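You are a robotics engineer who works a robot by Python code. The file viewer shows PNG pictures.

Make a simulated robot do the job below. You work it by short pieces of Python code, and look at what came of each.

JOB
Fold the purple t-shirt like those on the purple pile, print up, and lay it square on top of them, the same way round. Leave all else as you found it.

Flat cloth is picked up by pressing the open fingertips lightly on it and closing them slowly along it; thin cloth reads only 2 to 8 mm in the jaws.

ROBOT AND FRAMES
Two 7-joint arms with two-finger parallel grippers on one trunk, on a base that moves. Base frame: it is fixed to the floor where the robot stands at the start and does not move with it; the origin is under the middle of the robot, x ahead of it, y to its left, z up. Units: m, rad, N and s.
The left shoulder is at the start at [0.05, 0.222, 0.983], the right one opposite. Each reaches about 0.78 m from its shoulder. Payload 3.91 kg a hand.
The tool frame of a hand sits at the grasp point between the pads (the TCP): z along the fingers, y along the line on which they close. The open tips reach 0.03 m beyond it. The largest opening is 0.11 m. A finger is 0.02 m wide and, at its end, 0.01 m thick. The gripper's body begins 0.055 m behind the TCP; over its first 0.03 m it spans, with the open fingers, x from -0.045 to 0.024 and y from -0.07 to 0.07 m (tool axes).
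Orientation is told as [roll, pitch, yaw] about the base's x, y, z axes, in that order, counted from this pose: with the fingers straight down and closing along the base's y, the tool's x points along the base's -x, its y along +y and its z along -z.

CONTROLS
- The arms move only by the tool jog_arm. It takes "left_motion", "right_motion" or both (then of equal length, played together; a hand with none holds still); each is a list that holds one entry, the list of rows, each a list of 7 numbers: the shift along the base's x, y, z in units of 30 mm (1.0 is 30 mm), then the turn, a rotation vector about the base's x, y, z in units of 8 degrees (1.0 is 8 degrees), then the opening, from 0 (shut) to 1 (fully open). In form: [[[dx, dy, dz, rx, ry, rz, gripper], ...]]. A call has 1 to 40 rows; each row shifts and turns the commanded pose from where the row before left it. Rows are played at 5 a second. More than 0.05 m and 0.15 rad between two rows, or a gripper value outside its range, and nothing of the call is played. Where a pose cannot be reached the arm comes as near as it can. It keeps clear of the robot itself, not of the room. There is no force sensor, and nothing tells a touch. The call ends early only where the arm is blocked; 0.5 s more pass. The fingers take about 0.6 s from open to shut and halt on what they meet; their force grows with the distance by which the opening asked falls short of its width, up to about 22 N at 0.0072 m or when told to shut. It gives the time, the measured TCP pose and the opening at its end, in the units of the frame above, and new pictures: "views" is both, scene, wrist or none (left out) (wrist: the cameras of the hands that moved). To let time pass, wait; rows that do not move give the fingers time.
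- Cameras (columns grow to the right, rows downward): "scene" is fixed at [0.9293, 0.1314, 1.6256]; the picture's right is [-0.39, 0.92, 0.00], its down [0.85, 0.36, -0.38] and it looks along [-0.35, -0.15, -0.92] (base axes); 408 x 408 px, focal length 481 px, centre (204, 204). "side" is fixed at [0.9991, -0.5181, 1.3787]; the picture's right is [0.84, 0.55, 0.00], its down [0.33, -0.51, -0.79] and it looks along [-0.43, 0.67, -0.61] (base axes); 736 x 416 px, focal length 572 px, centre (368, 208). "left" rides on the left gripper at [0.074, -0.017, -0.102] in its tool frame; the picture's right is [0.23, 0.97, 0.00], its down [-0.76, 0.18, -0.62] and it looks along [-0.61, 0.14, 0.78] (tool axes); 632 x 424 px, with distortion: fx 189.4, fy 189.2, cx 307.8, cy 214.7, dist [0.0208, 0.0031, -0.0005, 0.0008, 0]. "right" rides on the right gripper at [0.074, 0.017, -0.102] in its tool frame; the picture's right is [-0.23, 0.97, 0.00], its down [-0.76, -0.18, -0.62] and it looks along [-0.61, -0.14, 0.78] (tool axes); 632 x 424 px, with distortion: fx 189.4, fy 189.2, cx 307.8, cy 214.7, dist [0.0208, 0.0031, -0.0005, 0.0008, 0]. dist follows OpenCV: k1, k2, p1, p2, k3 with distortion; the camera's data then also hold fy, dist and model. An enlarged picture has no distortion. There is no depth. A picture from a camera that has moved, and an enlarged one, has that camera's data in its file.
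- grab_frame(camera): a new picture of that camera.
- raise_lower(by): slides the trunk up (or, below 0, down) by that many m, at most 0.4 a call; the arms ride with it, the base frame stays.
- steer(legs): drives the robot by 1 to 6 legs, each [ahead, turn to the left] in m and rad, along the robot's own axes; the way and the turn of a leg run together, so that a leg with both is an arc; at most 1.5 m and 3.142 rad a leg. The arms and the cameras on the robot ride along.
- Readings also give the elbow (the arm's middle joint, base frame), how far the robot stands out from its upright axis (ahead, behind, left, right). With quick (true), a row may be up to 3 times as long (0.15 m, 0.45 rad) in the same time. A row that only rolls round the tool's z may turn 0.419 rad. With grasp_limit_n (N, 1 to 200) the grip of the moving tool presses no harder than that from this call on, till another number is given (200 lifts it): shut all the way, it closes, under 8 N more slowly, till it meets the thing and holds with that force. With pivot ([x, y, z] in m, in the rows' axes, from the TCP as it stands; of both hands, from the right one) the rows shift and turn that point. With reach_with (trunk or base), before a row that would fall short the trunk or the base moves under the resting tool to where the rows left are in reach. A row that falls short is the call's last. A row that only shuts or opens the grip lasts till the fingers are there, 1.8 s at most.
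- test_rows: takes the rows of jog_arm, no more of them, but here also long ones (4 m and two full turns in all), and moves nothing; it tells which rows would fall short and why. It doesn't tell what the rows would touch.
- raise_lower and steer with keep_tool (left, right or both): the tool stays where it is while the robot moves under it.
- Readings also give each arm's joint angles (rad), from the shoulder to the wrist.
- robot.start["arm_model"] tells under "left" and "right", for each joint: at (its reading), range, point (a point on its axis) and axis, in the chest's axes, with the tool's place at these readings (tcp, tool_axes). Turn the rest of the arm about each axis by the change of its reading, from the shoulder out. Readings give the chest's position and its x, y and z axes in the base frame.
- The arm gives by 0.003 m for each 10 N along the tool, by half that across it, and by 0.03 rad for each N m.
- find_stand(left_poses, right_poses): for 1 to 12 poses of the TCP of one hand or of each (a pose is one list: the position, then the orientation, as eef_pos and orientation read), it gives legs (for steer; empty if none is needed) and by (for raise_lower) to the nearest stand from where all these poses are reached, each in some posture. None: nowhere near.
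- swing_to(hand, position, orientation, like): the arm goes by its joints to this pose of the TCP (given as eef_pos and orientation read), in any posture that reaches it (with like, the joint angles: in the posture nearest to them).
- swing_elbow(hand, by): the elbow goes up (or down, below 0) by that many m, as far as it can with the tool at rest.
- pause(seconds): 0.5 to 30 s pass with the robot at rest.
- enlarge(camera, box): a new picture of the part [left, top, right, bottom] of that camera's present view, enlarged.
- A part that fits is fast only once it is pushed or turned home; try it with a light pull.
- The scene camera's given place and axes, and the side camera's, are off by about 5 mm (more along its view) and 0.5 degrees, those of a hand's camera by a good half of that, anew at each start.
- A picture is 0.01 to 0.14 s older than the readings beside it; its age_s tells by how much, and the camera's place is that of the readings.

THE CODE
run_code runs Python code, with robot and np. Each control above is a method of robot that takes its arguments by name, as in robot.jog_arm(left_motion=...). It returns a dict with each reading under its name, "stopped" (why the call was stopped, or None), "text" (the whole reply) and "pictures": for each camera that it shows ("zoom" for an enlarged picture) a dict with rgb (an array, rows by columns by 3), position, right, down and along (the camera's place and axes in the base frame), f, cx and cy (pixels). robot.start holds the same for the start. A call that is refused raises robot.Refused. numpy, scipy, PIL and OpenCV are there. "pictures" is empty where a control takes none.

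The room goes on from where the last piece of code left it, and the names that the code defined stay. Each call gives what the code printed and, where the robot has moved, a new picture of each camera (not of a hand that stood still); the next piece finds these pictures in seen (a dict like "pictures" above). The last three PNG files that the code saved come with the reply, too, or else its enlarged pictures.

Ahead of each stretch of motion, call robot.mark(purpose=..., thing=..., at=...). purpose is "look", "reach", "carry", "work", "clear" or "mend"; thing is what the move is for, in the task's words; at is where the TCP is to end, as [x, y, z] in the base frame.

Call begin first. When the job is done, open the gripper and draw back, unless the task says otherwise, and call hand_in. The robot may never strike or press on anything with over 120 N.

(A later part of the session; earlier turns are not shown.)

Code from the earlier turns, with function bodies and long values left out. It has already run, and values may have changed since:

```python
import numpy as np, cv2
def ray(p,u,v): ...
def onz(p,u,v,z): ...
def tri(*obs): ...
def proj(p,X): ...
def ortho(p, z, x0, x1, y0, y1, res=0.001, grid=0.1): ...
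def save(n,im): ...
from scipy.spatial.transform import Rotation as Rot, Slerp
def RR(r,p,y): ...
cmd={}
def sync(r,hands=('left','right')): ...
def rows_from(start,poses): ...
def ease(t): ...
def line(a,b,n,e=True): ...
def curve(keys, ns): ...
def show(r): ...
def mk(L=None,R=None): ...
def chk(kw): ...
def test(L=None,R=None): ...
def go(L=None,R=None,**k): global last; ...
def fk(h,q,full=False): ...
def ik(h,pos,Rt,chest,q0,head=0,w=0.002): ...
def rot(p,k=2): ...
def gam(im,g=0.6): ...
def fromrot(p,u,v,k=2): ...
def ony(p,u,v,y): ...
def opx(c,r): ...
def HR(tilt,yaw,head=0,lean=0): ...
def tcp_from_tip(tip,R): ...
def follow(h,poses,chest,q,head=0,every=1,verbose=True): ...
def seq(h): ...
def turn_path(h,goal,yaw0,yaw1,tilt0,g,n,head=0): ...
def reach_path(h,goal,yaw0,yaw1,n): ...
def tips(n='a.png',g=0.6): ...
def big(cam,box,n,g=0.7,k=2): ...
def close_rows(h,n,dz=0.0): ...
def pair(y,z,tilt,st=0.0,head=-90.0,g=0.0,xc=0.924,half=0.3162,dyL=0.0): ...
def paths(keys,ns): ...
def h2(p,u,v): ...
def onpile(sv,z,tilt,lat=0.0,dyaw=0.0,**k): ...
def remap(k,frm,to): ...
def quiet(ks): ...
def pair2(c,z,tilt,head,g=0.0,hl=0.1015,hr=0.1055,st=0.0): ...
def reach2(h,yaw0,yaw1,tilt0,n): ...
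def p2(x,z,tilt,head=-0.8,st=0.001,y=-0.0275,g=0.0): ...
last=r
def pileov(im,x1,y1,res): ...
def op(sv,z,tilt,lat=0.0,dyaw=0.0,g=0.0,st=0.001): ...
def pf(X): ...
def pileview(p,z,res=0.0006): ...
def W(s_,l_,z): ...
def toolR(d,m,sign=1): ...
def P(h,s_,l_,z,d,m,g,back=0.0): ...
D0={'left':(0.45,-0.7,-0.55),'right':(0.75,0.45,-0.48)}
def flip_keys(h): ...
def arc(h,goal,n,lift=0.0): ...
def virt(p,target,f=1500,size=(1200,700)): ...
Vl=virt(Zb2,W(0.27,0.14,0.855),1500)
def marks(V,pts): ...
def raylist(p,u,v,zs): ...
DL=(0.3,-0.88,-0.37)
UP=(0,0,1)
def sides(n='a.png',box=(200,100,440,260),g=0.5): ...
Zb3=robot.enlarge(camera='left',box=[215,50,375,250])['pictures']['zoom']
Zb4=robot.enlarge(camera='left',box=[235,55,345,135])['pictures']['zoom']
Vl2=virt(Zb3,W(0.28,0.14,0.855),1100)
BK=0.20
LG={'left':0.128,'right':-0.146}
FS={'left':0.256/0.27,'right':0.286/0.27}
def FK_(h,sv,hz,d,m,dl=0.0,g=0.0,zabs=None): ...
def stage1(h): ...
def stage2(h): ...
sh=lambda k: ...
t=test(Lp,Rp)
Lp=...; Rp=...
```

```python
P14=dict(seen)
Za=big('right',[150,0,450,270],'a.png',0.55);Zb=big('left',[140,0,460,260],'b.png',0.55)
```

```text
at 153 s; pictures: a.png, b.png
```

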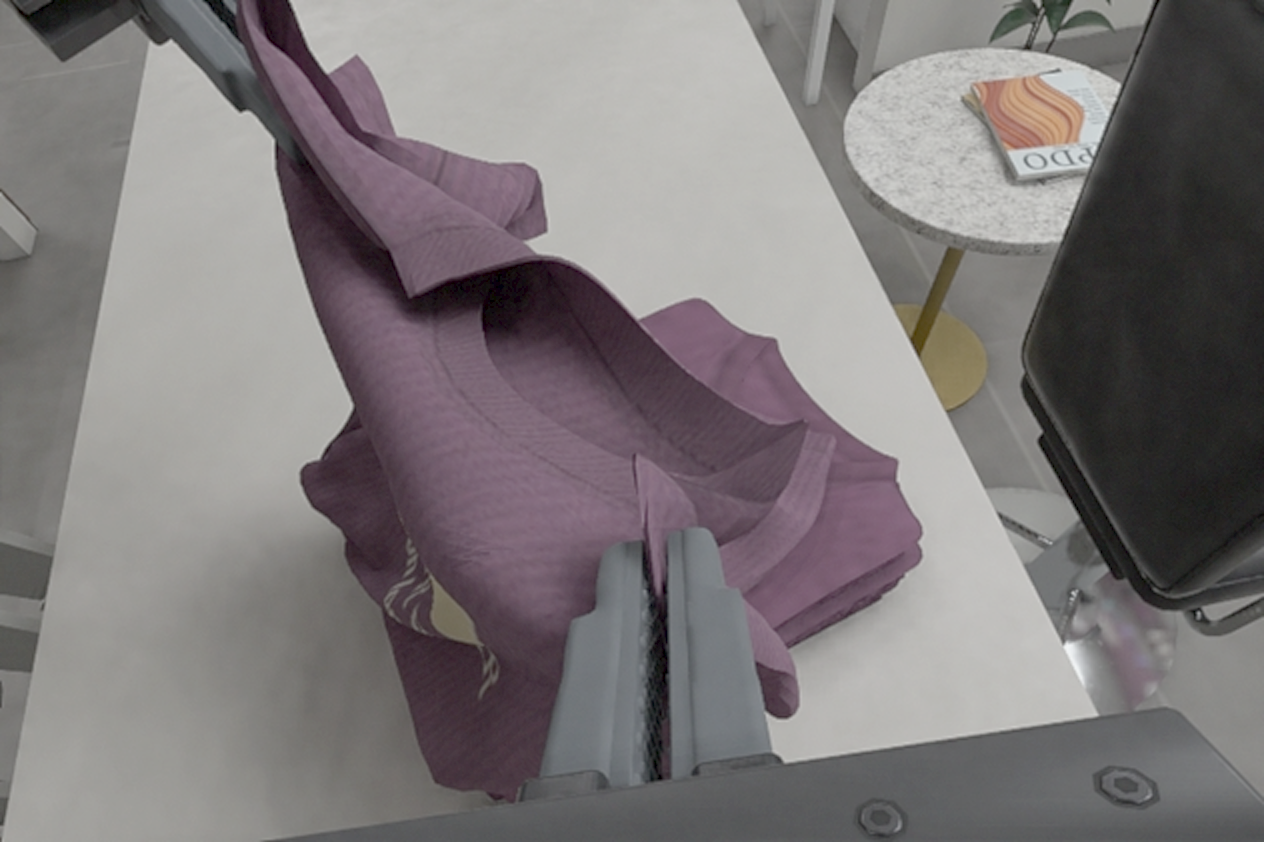

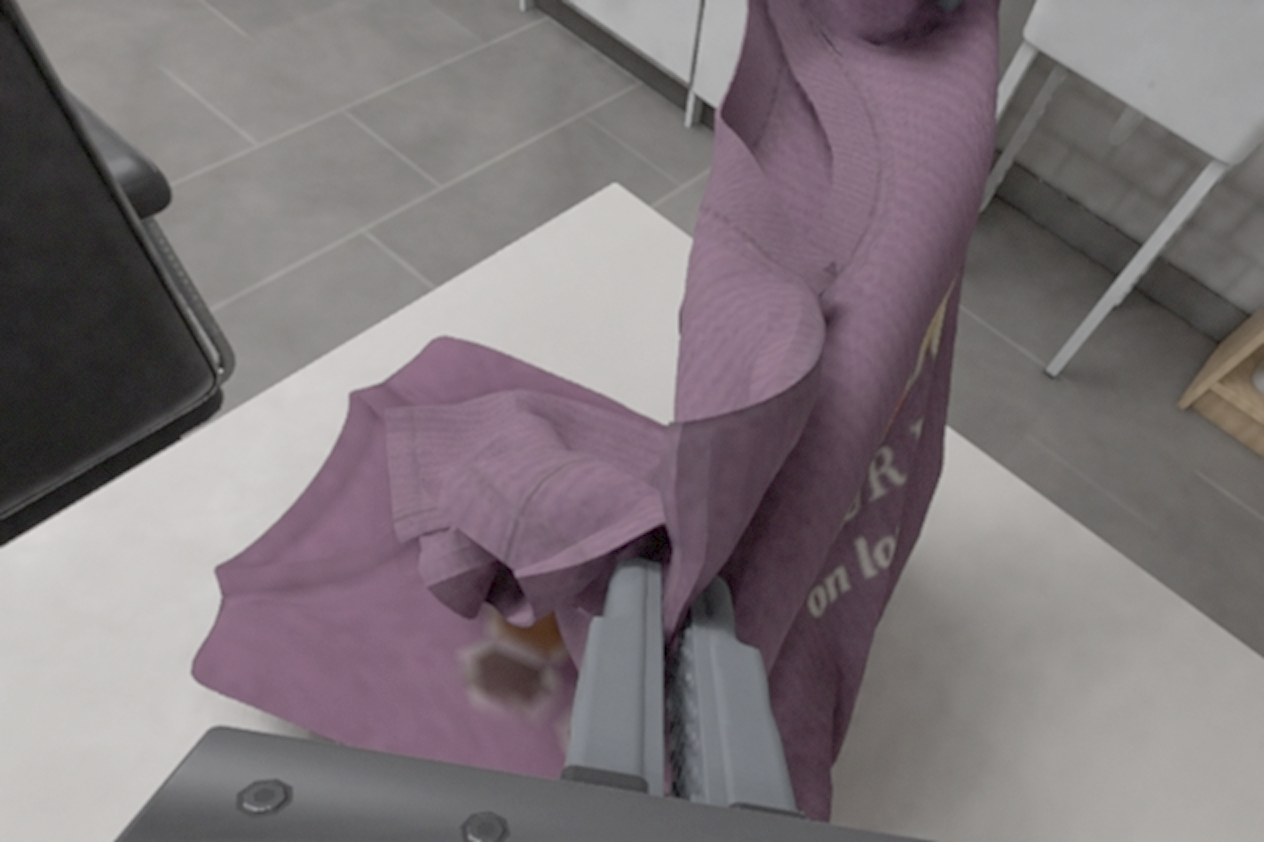

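```python
Zc=big('left',[215,110,345,240],'a.png',0.5,1.7);Zd=big('right',[125,0,295,100],'b.png',0.5,1.7)
print('hem end',[(pf(X),e) for X,e in [tri(h2(Za,527,165),h2(Zb,385,408)),tri(h2(Za,545,230),h2(Zb,385,408)),tri(h2(Za,360,57),h2(Zb,520,620))]])
print('near L',pf(onz(Za,303/2,470/2,.86)),'near R',pf(onz(Za,435/2,780/2,.86)))
```

```text
hem end [(array([0.1837, 0.0726, 1.0307]), [0.0061, 0.0061]), (array([0.1883, 0.0617, 1.0118]), [0.0136, 0.0136]), (array([0.1242, 0.1239, 1.0587]), [0.0064, 0.0064])]
near L [-0.0115  0.144   0.86  ] near R [-0.0151 -0.1147  0.86  ]
at 153 s; pictures: a.png, b.png
```

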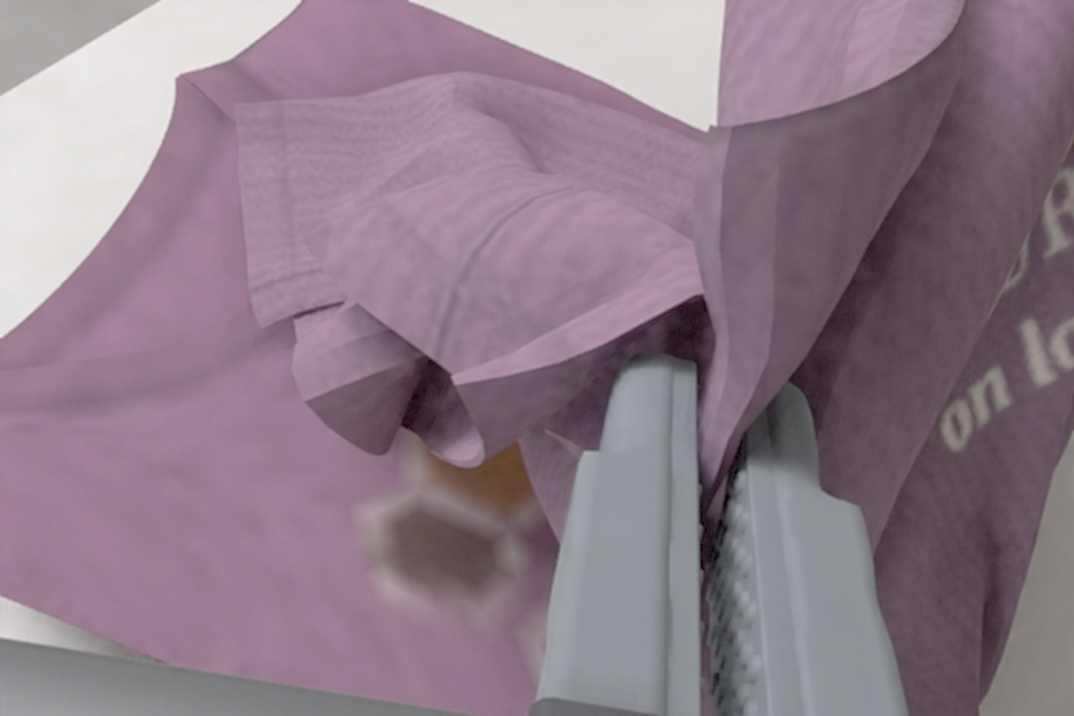

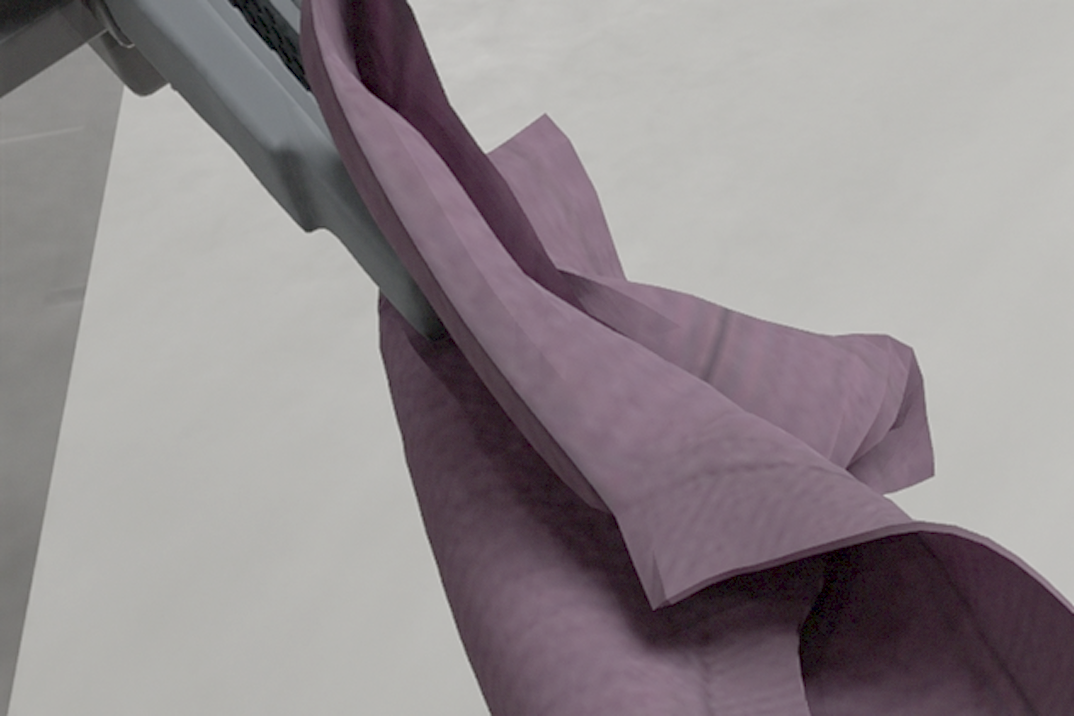

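```python
def ride(d):
    global last
    old=np.array(last['robot x, y, heading']);r=robot.steer(legs=[[d,0]]);show(r);last=r
    new=np.array(r['robot x, y, heading'])
    if r['stopped']: sync(r)
    else:
        for h in cmd:
            k=remap({h:cmd[h]},old,new)[h];cmd[h]=k
            print(h,'cmd-meas',(cmd[h][0]-np.array(r[h+'_eef_pos'])).round(4))
    return r
ride(-BK)
Lp=curve([cmd['left']]+stage2('left'),[8,9]);Rp=curve([cmd['right']]+stage2('right'),[8,9])
t=test(Lp,Rp)
if 'every row' in t['text']:
    r=go(Lp,Rp)
```

```text
t 154.9 stopped None
left [0.7101, -0.6473, 1.0649] [ -8.3  58.2 117.3] gap 0.0049 q [1.606, 0.99, -1.496, 2.19, -1.873, 0.672, 0.356] elb [0.4861, -0.2579, 1.1435]
right [0.816, -0.9499, 1.0884] [ 17.6  58.6 -80.9] gap 0.004 q [1.265, 0.864, -0.853, 1.23, -1.014, 1.415, -1.213] elb [0.5161, -1.156, 1.086]
base [0.2616, -0.7149, 0.013] chest [0.2625, -0.7197, 1.1325] [-0.376, 0.107] [0.598, 0.293, 0.52, 0.509]
left cmd-meas [-0.0026  0.0029  0.0007]
right cmd-meas [-0.0016  0.003  -0.0018]
left_motion 17 max step 0.0155 max turn 0.093
right_motion 17 max step 0.0178 max turn 0.069
every row is in reach
t 159.5 stopped None
left [0.6195, -0.7154, 0.8463] [-49.    6.1  28.5] gap 0.0051 q [1.312, 0.721, -1.929, 2.152, -2.646, 0.508, -0.641] elb [0.5363, -0.3128, 1.0687]
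right [0.6856, -1.0269, 0.8482] [ 46.3  26.4 -16. ] gap 0.004 q [0.641, 1.07, -0.782, 1.339, -1.03, 1.461, -2.655] elb [0.4207, -1.194, 1.0198]
base [0.2617, -0.7233, 0.009] chest [0.2612, -0.7197, 1.1345] [-0.376, 0.107] [0.479, 0.293, 0.472, 0.543]
at 160 s; pictures: scene, right, left, side
```

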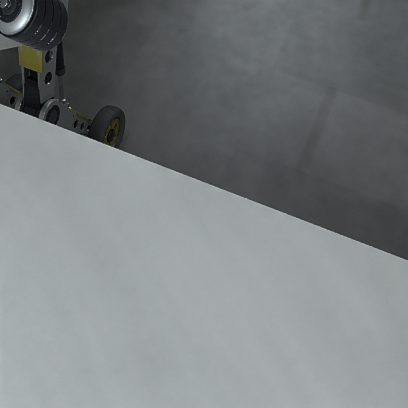

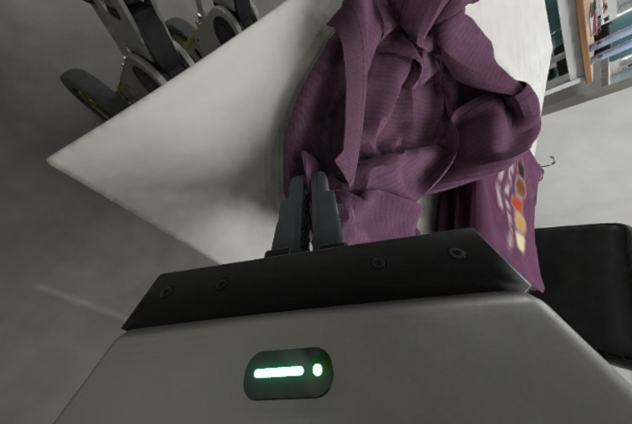

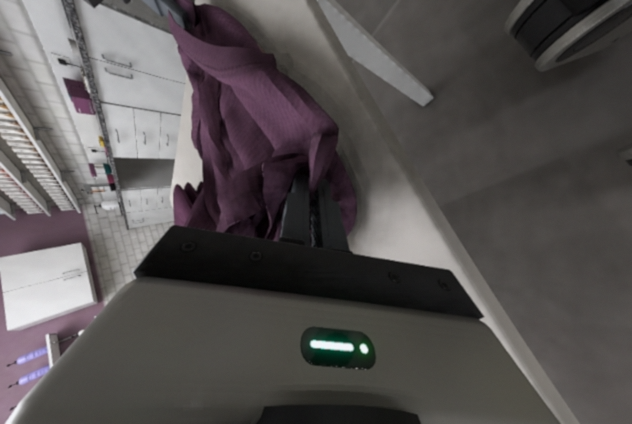

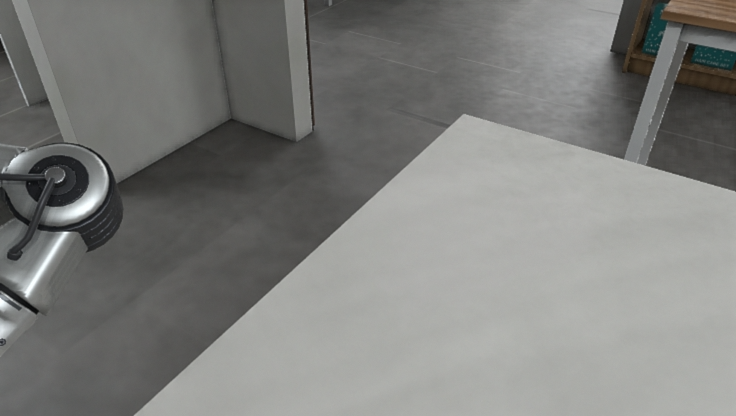

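```python
import inspect
pics={}
for c in ['left','right','scene','side']:
    pics[c]=robot.grab_frame(camera=c)['pictures'][c]
save('l.png',gam(cv2.resize(pics['left']['rgb'],None,fx=2,fy=2,interpolation=cv2.INTER_CUBIC),0.7))
save('r.png',gam(cv2.resize(pics['right']['rgb'],None,fx=2,fy=2,interpolation=cv2.INTER_CUBIC),0.7))
a=ortho(pics['left'],0.81,0.5,1.25,-1.15,-0.45);b=ortho(pics['right'],0.81,0.5,1.25,-1.15,-0.45)
save('o.png',gam(np.hstack([a,b]),0.7))
for c in ['left','right']: print(c,{k:np.round(v,3) for k,v in pics[c].items() if k not in('rgb','model')})
```

```text
left {'position': array([ 0.531, -0.688,  0.932]), 'right': array([-0.573,  0.415, -0.707]), 'down': array([0.41 , 0.892, 0.191]), 'along': array([ 0.71 , -0.18 , -0.681]), 'f': np.float64(189.4), 'cx': np.float64(307.8), 'cy': np.float64(214.7), 'fy': np.float64(189.2), 'dist': array([ 0.021,  0.003, -0.   ,  0.001,  0.   ]), 'age_s': np.float64(0.046)}
right {'position': array([ 0.64 , -1.078,  0.955]), 'right': array([0.683, 0.503, 0.53 ]), 'down': array([ 0.626, -0.777, -0.069]), 'along': array([ 0.377,  0.379, -0.845]), 'f': np.float64(189.4), 'cx': np.float64(307.8), 'cy': np.float64(214.7), 'fy': np.float64(189.2), 'dist': array([ 0.021,  0.003, -0.   ,  0.001,  0.   ]), 'age_s': np.float64(0.049)}
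at 160 s; pictures: l.png, r.png, o.png
```

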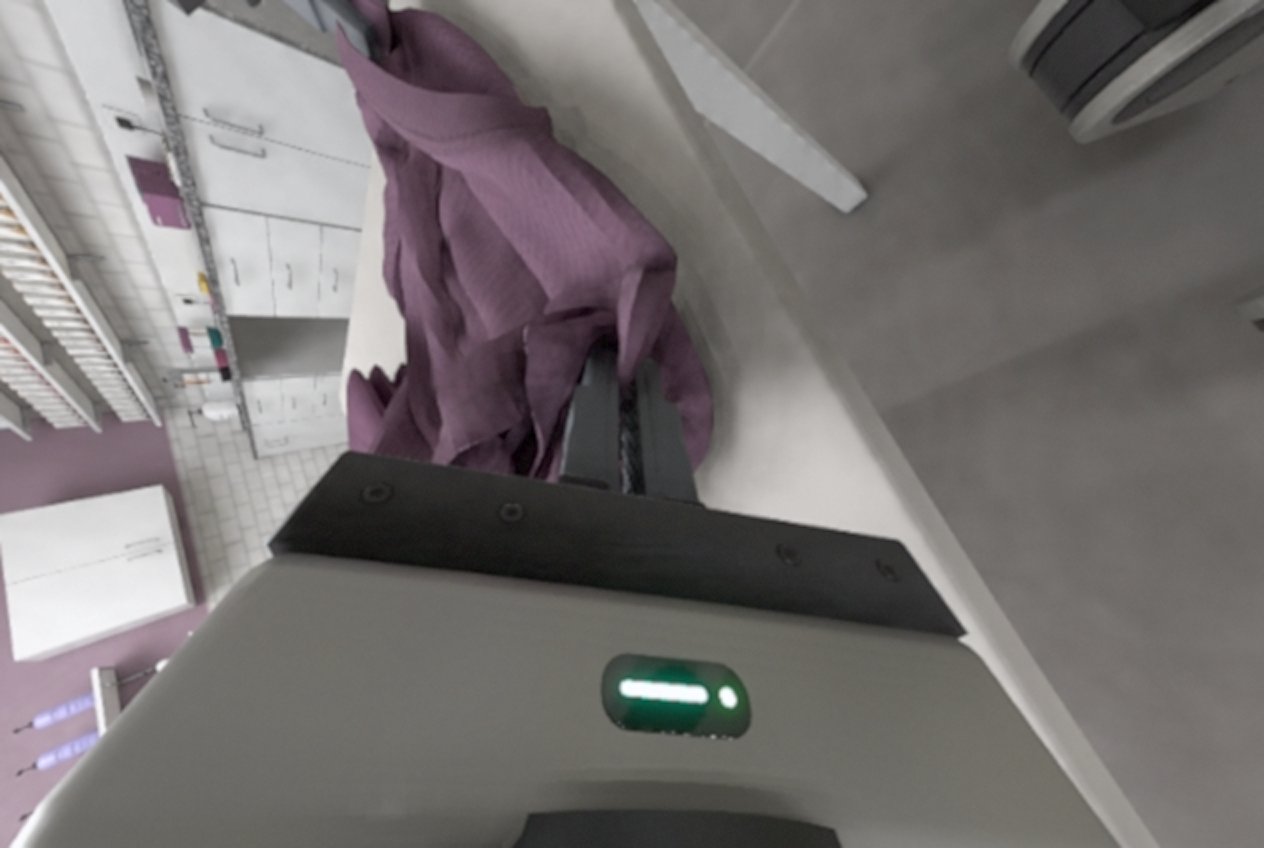

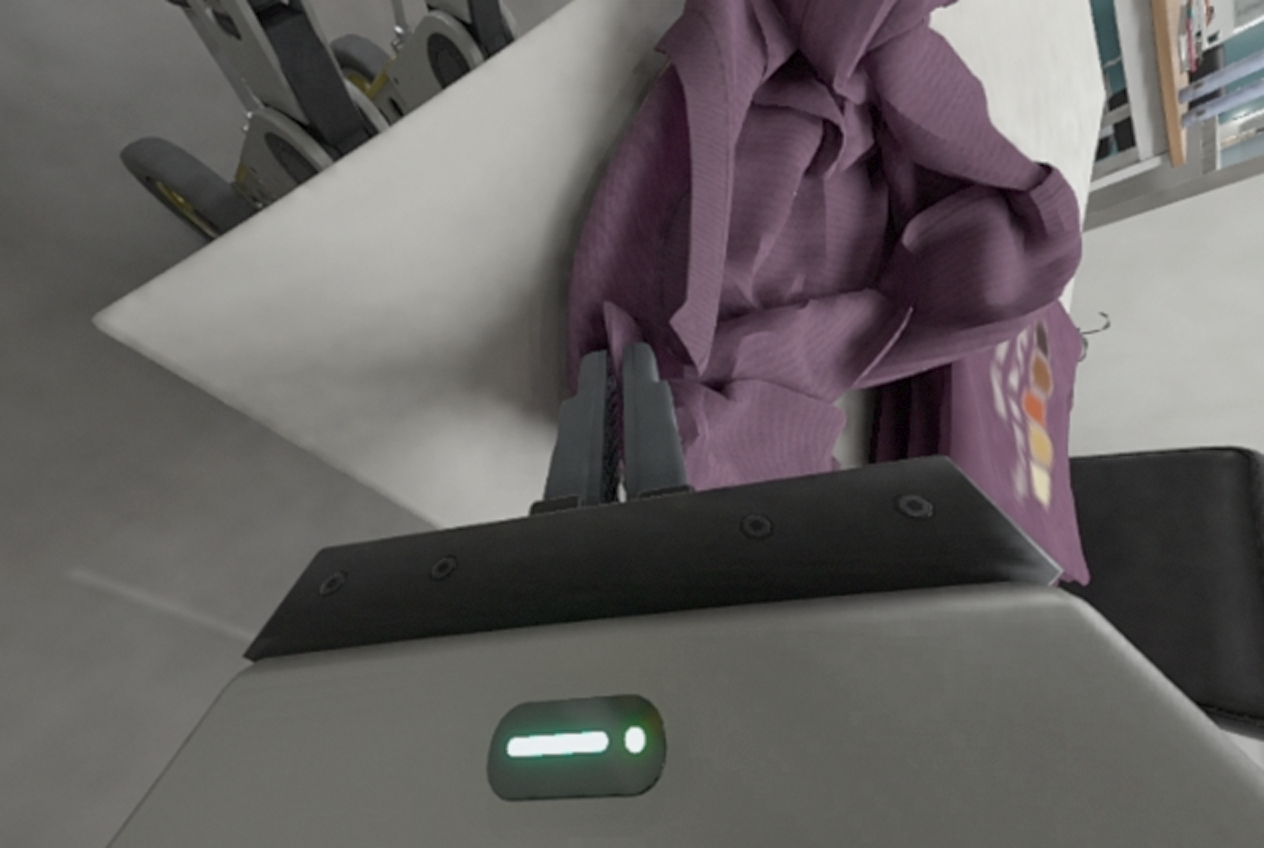

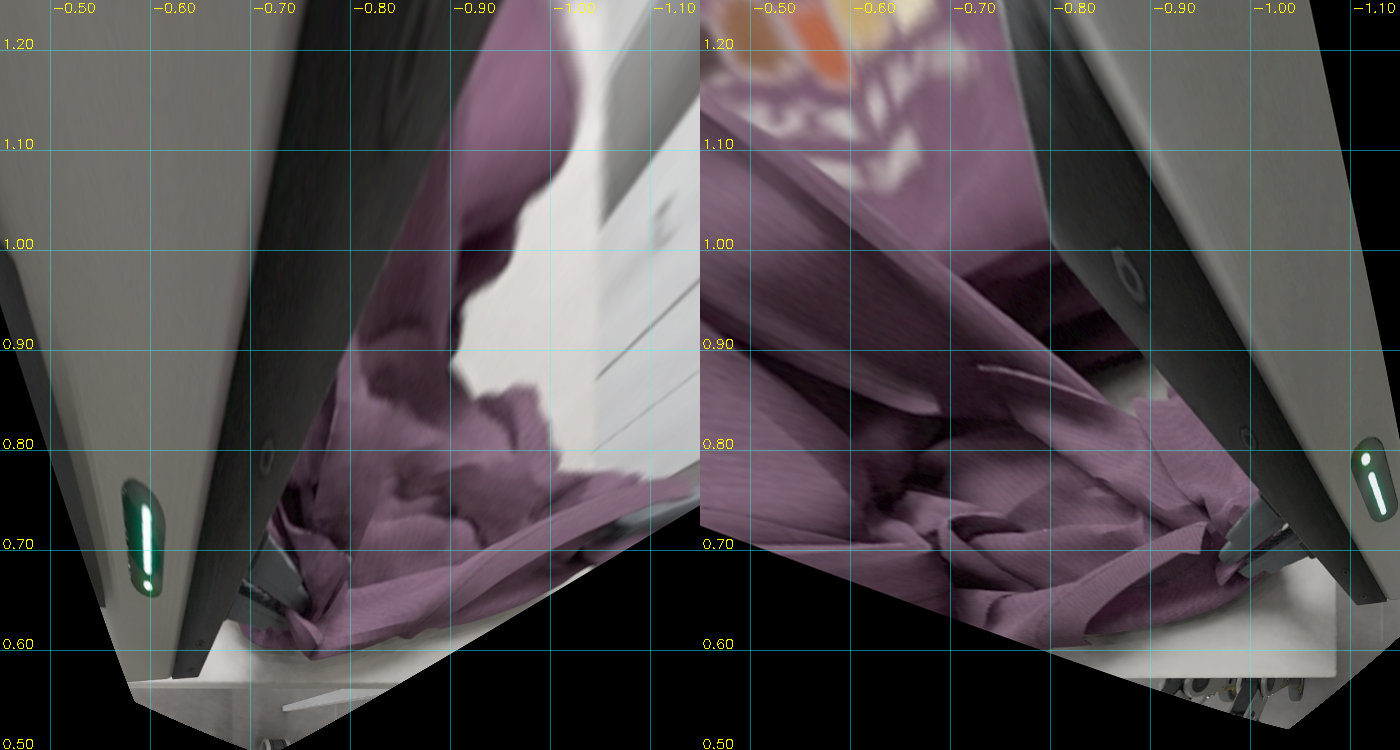

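```python
def RT(d,y):
    z=np.array(d,float);z/=np.linalg.norm(z);y=np.array(y,float);y=y-(y@z)*z;y/=np.linalg.norm(y);x=np.cross(y,z)
    return Rot.from_matrix(np.stack([x,y,z],1)@np.diag([-1,1,-1]))
def tipof(k): return k[0]+k[1].apply([0,0,-0.03])
def K(tip,R,g=0.0): return [tcp_from_tip(tip,R),R,g]
tl,tr=tipof(cmd['left']),tipof(cmd['right']);print(tl,tr,np.linalg.norm(tl-tr))
D=np.linalg.norm(tl-tr)
def shp(c,head,dl,dr,yl,yr,half=D/2):
    Z=Rot.from_euler('z',head,degrees=True);lat=Z.apply([0,1,0])
    return {'left':K(np.array(c)+half*lat,Z*RT(dl,yl)),'right':K(np.array(c)-half*lat,Z*RT(dr,yr))}
k1=shp([0.68,-0.85,1.05],9,[0.25,-0.72,-0.6],[0.1,0.75,-0.6],[-0.85,0.2,-0.5],[0.85,0.25,0.45])
k2=shp([0.70,-0.78,1.30],3,[0.3,-0.8,-0.4],[0.3,0.8,-0.4],[-1,0,0],[1,0,0])
k3=shp([0.70,-0.72,1.50],0,[0.35,-0.85,-0.25],[0.35,0.85,-0.25],[-1,0,0],[1,0,0])
Lp,Rp=paths([k1,k2,k3],[9,9,9])
t=test(Lp,Rp)
print(last['chest position'],last['trunk travel left (down, up)'],last['stands out'])
print(robot.start['text'][:3000])
```

```text
[ 0.6263 -0.7323  0.826 ] [ 0.6834 -1.0018  0.828 ] 0.27552753780301426
left_motion 27 max step 0.0302 max turn 0.083
right_motion 27 max step 0.0295 max turn 0.081
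every row is in reach
[0.2612, -0.7197, 1.1345] [-0.376, 0.107] [0.479, 0.293, 0.472, 0.543]
time_s: 0.0
left_eef_pos: [0.3854, 0.1207, 1.0186]
left_orientation: [-0.001, 0.0, 0.003]
left_finger_gap: 0.1102
left_joint angles: [1.939, 0.557, -1.272, 1.696, -1.164, 1.998, -1.862]
left_elbow: [0.2944, 0.3602, 1.0809]
right_eef_pos: [0.3797, -0.1358, 0.9341]
right_orientation: [0.0, -0.001, 0.0]
right_finger_gap: 0.1101
right_joint angles: [1.595, 0.63, -1.108, 1.918, -1.375, 2.011, -1.806]
right_elbow: [0.3021, -0.3827, 0.9971]
trunk travel left (down, up): [-0.225, 0.257]
robot x, y, heading: [-0.0013, 0.0029, -0.003]
stands out: [0.43, 0.293, 0.431, 0.452]
chest position: [0.001, -0.0003, 0.9834]
chest axes: [[1.0, 0.0, 0.0], [0.0, 1.0, 0.0], [0.0, 0.0, 1.0]]
at 160 s; pictures: scene, side
```

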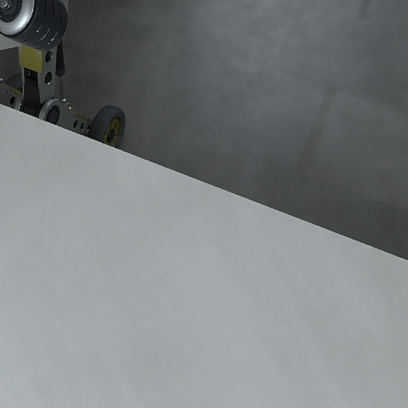

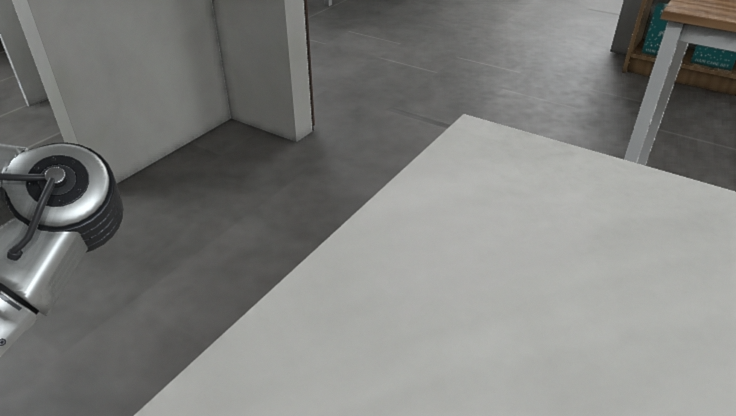

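```python
robot.mark(purpose='mend',thing='purple t-shirt',at=[0.70,-0.72,1.50])
r=go(Lp,Rp)
def wrist(k=2,g=0.7):
    global pics
    for c in ['left','right']:
        pics[c]=robot.grab_frame(camera=c)['pictures'][c]
        save(c[0]+'.png',gam(cv2.resize(pics[c]['rgb'],None,fx=k,fy=k,interpolation=cv2.INTER_CUBIC),g))
wrist()
```

```text
t 166.7 stopped None
left [0.6904, -0.5583, 1.5071] [-21.3  73.7  89.7] gap 0.0049 q [2.299, 0.634, -1.115, 0.96, -0.827, 1.419, -0.424] elb [0.4898, -0.3367, 1.3047]
right [0.6895, -0.8863, 1.5087] [ 21.5  74.  -90. ] gap 0.0039 q [2.183, 0.588, -0.799, 0.972, -1.084, 1.531, -0.335] elb [0.5168, -1.0904, 1.2885]
base [0.2617, -0.7233, 0.009] chest [0.2617, -0.7201, 1.1343] [-0.376, 0.107] [0.464, 0.293, 0.452, 0.447]
at 168 s; pictures: scene, right, left, side, l.png, r.png
```

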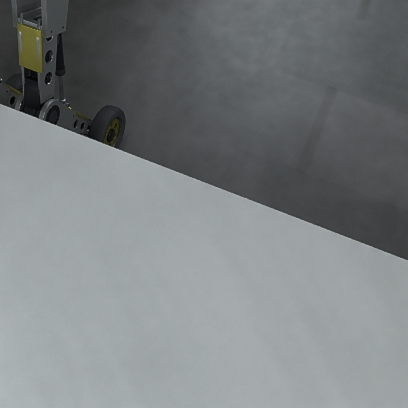

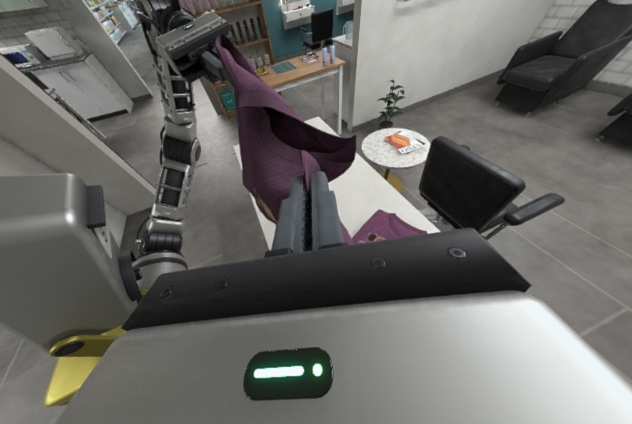

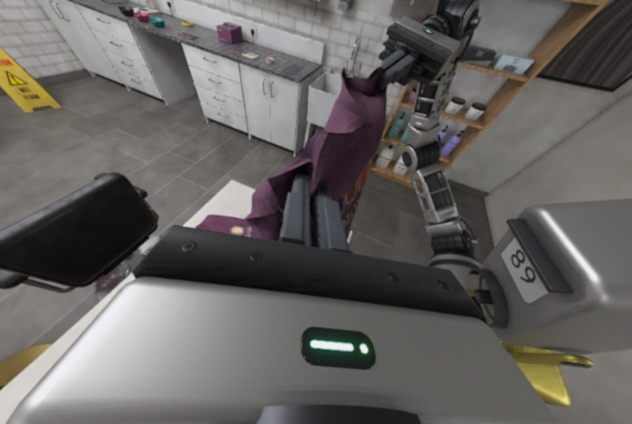

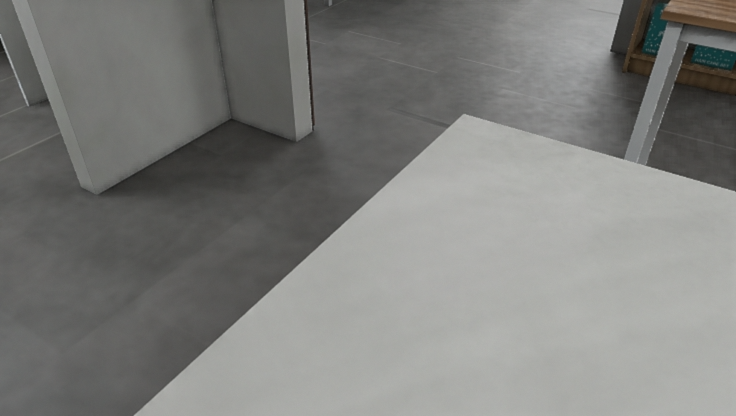

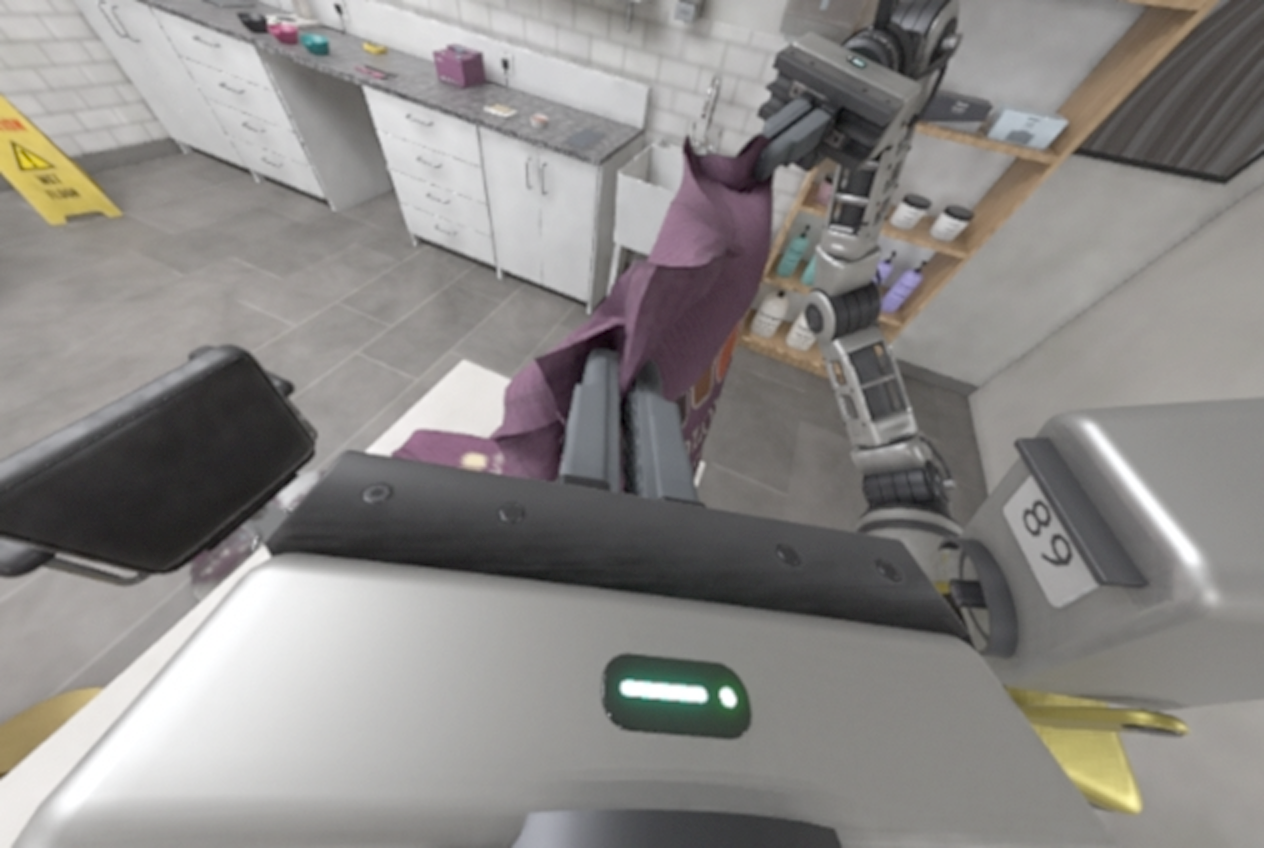

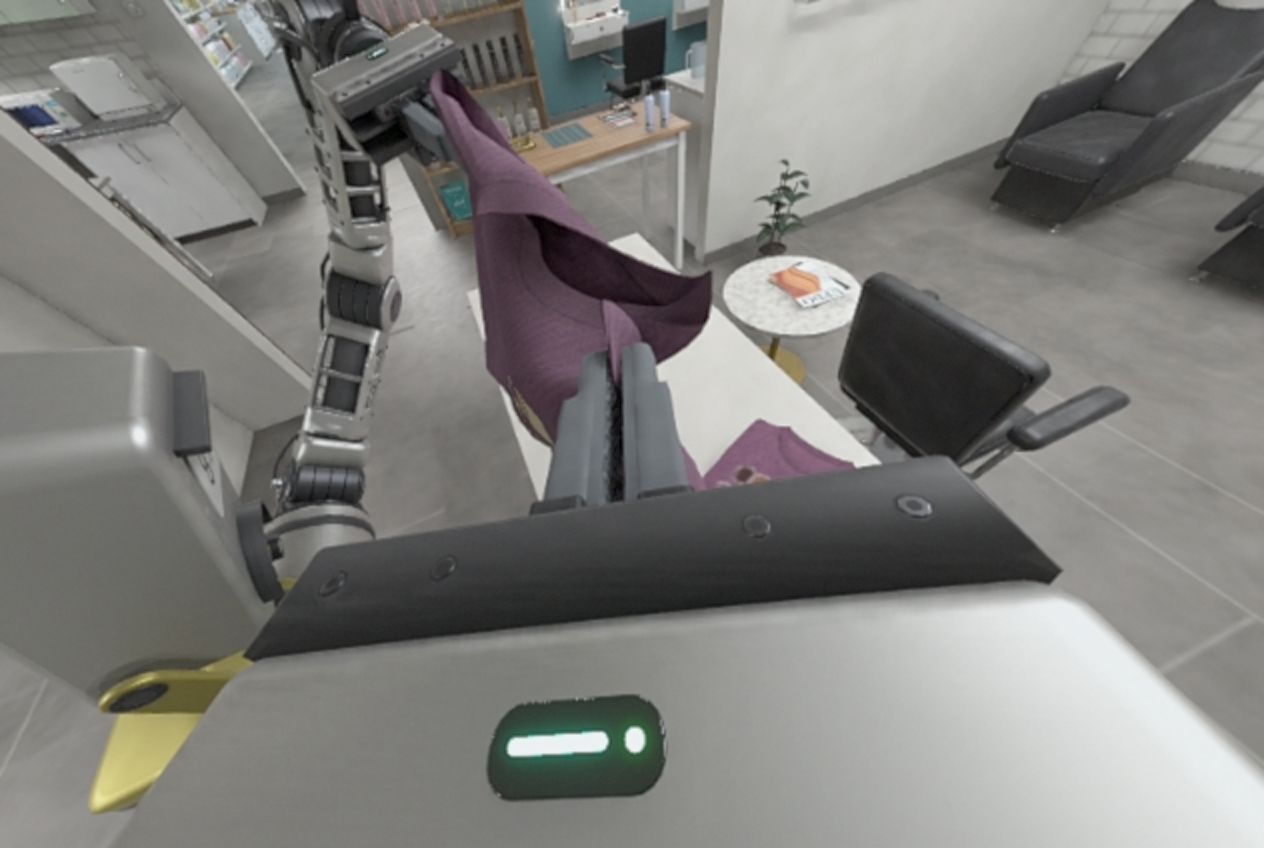

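```python
def drive(legs):
    global last
    old=np.array(last['robot x, y, heading']);r=robot.steer(legs=legs);show(r);last=r
    new=np.array(r['robot x, y, heading'])
    if r['stopped']: print(r['text'])
    for h in cmd:
        cmd[h]=remap({h:cmd[h]},old,new)[h]
        print(h,'cmd-meas',(cmd[h][0]-np.array(r[h+'_eef_pos'])).round(4))
    return r
robot.mark(purpose='mend',thing='purple t-shirt',at=[0.80,0.15,1.50])
r=drive([[0,np.pi/2-0.009],[0.75,0],[0.12*np.pi/2,-np.pi/2]])
def fixed(g=0.75):
    for c in ['scene','side']: pics[c]=robot.grab_frame(camera=c)['pictures'][c]
    big('scene',[0,0,408,408],'sc.png',g,1.5);big('side',[0,0,736,416],'si.png',g,1.5)
fixed()
```

```text
t 180.1 stopped None
left [0.8244, 0.2953, 1.5082] [-21.  74.  89.] gap 0.0049 q [2.297, 0.632, -1.11, 0.958, -0.826, 1.417, -0.422] elb [0.6248, 0.525, 1.3067]
right [0.8188, -0.0333, 1.5095] [ 21.7  74.  -90.7] gap 0.0038 q [2.183, 0.59, -0.799, 0.97, -1.084, 1.529, -0.335] elb [0.6387, -0.2389, 1.2897]
base [0.3919, 0.1415, -0.004] chest [0.3924, 0.1411, 1.1331] [-0.375, 0.107] [0.464, 0.293, 0.452, 0.447]
left cmd-meas [-0.0031  0.0085 -0.0003]
right cmd-meas [-0.0018  0.008  -0.0016]
at 183 s; pictures: scene, right, left, side, sc.png, si.png
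```

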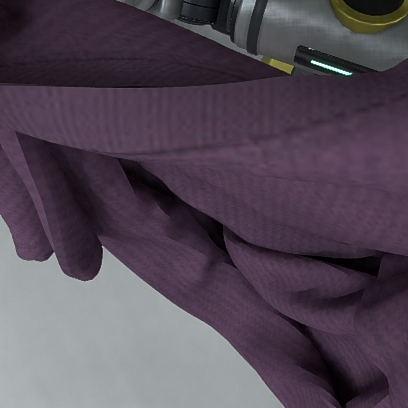

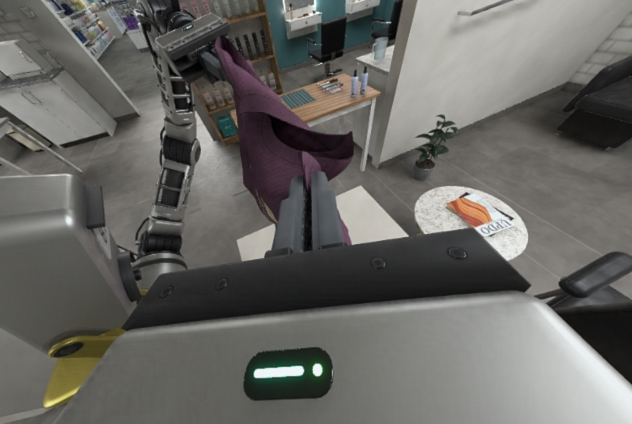

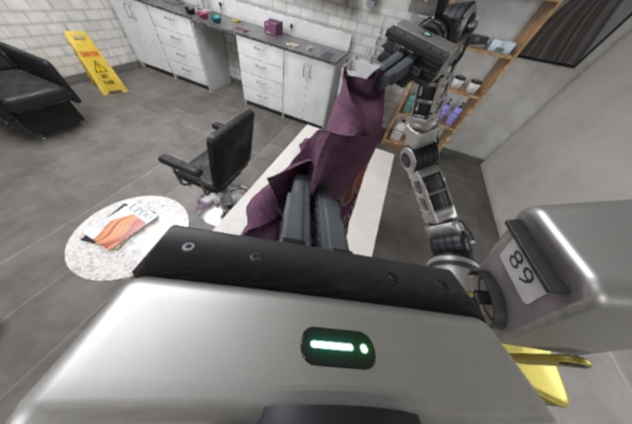

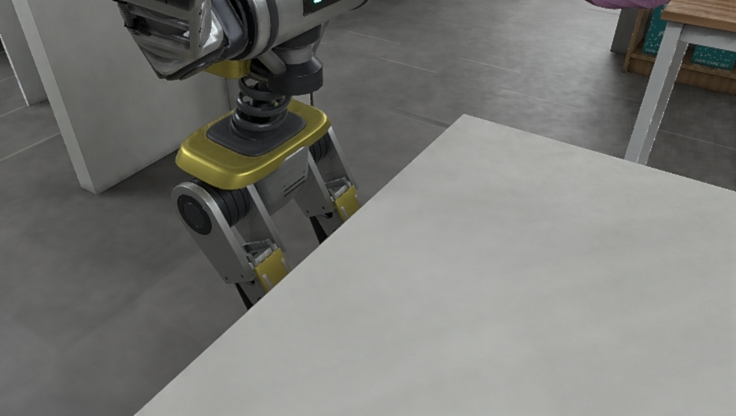

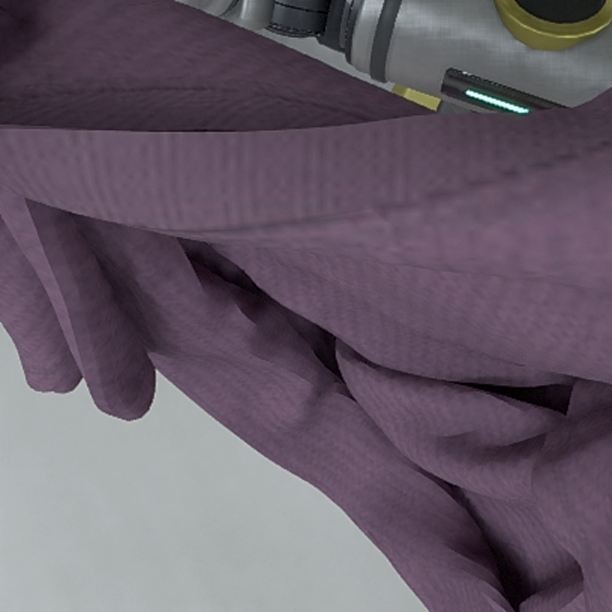

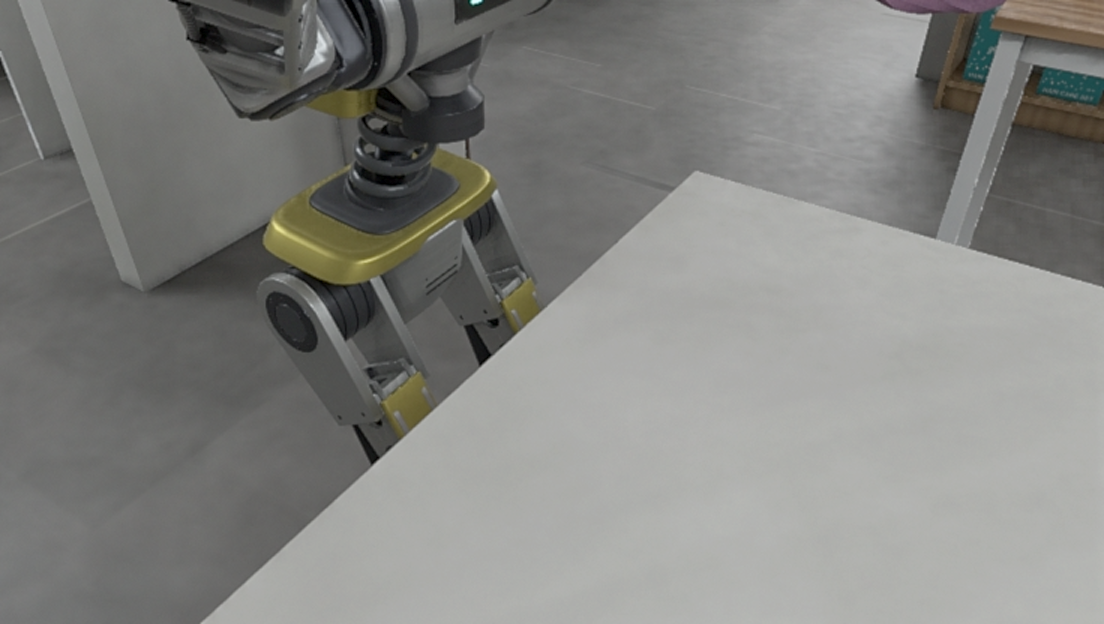

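```python
big('right',[170,10,370,210],'a.png',0.6,2)
big('left',[220,130,400,280],'b.png',0.6,2)
big('side',[536,0,736,100],'c.png',0.7,1.5)
```

```text
at 183 s; pictures: a.png, b.png, c.png
```

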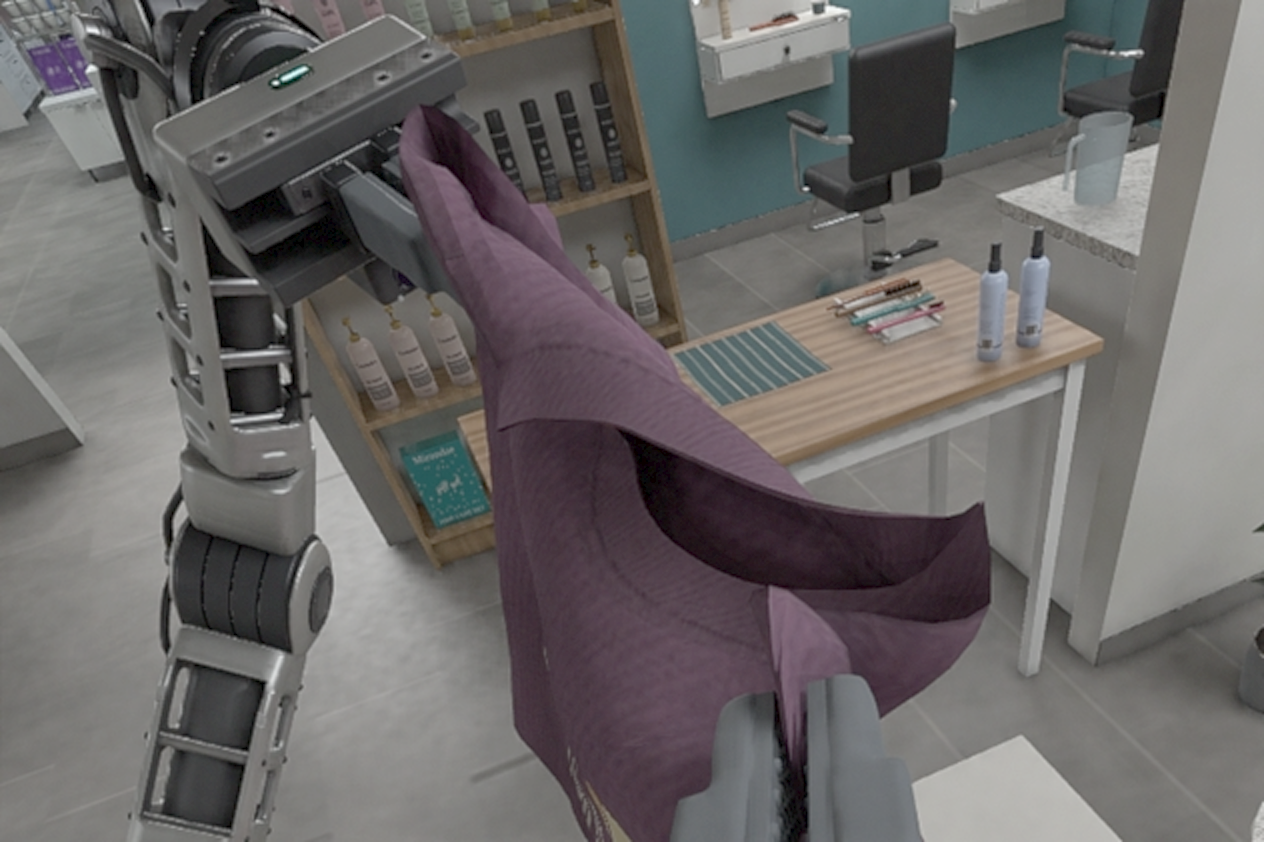

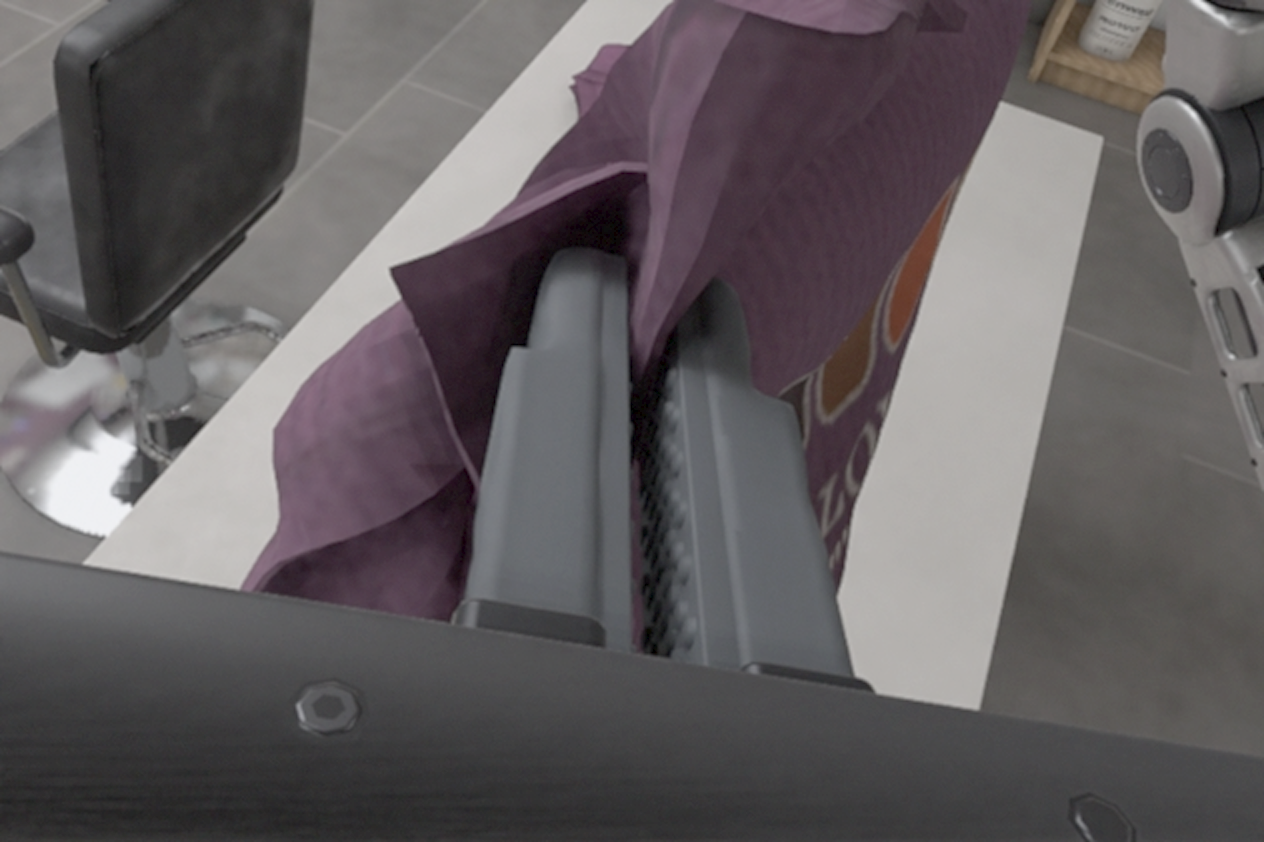

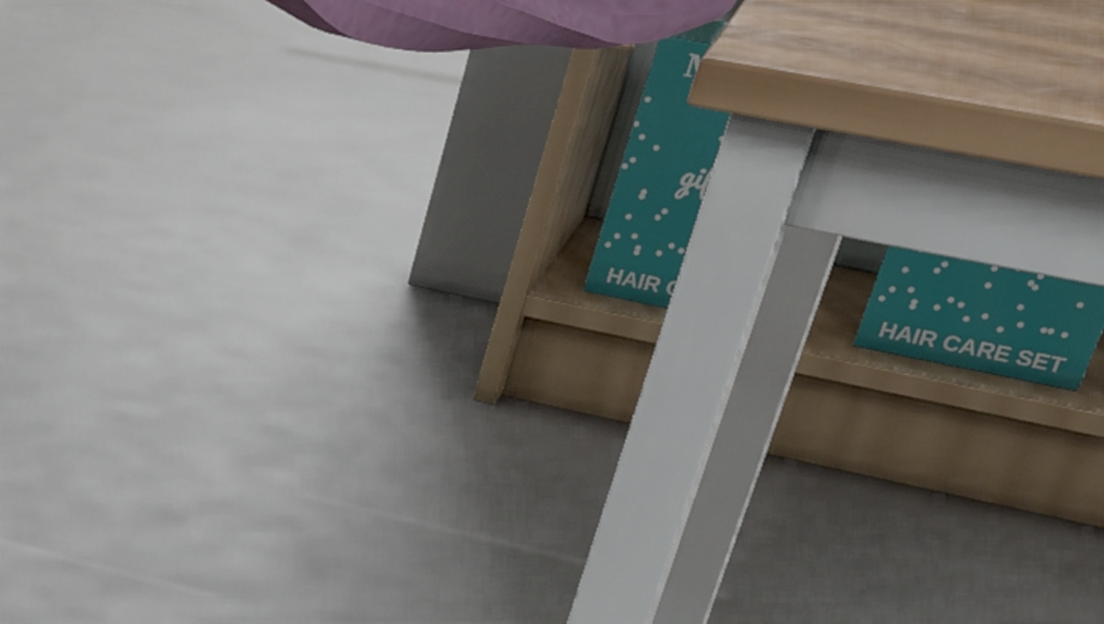

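```python
sync(last)
p,R,g=cmd['left']
a=[p+[0,0.005,0.0],R,0.5]
b=[p+[-0.02,0.09,0.02],RT([0.3,-0.7,-0.6],[-1,-0.1,0]),0.65]
c=[np.array([0.74,0.52,1.36]),RT([0.25,-0.75,-0.55],[-1,-0.3,0]),0.65]
Lp=curve([cmd['left'],a,b,c],[3,5,8])
pr,Rr,_=cmd['right']
Rp=curve([cmd['right'],cmd['right'],[pr+[-0.02,0.04,0.03],Rr,0],[np.array([0.75,0.10,1.58]),RT([0.6,0.6,-0.3],[0.7,-0.7,0]),0]],[3,5,8])
t=test(Lp,Rp)
if 'every row' in t['text']:
    robot.mark(purpose='mend',thing='purple t-shirt',at=[0.75,0.10,1.58])
    r=go(Lp,Rp);fixed();wrist()
```

```text
left_motion 16 max step 0.0402 max turn 0.083
right_motion 16 max step 0.0161 max turn 0.054
left hand would fall short: row 7, 8 (row 7: the arm is stretched; short by 0.022 m and 0.07 rad; another posture of the arm reaches the last pose; with reach_with the robot looks for a place from which the rows are in reach)
at 183 s; pictures: scene, side
```

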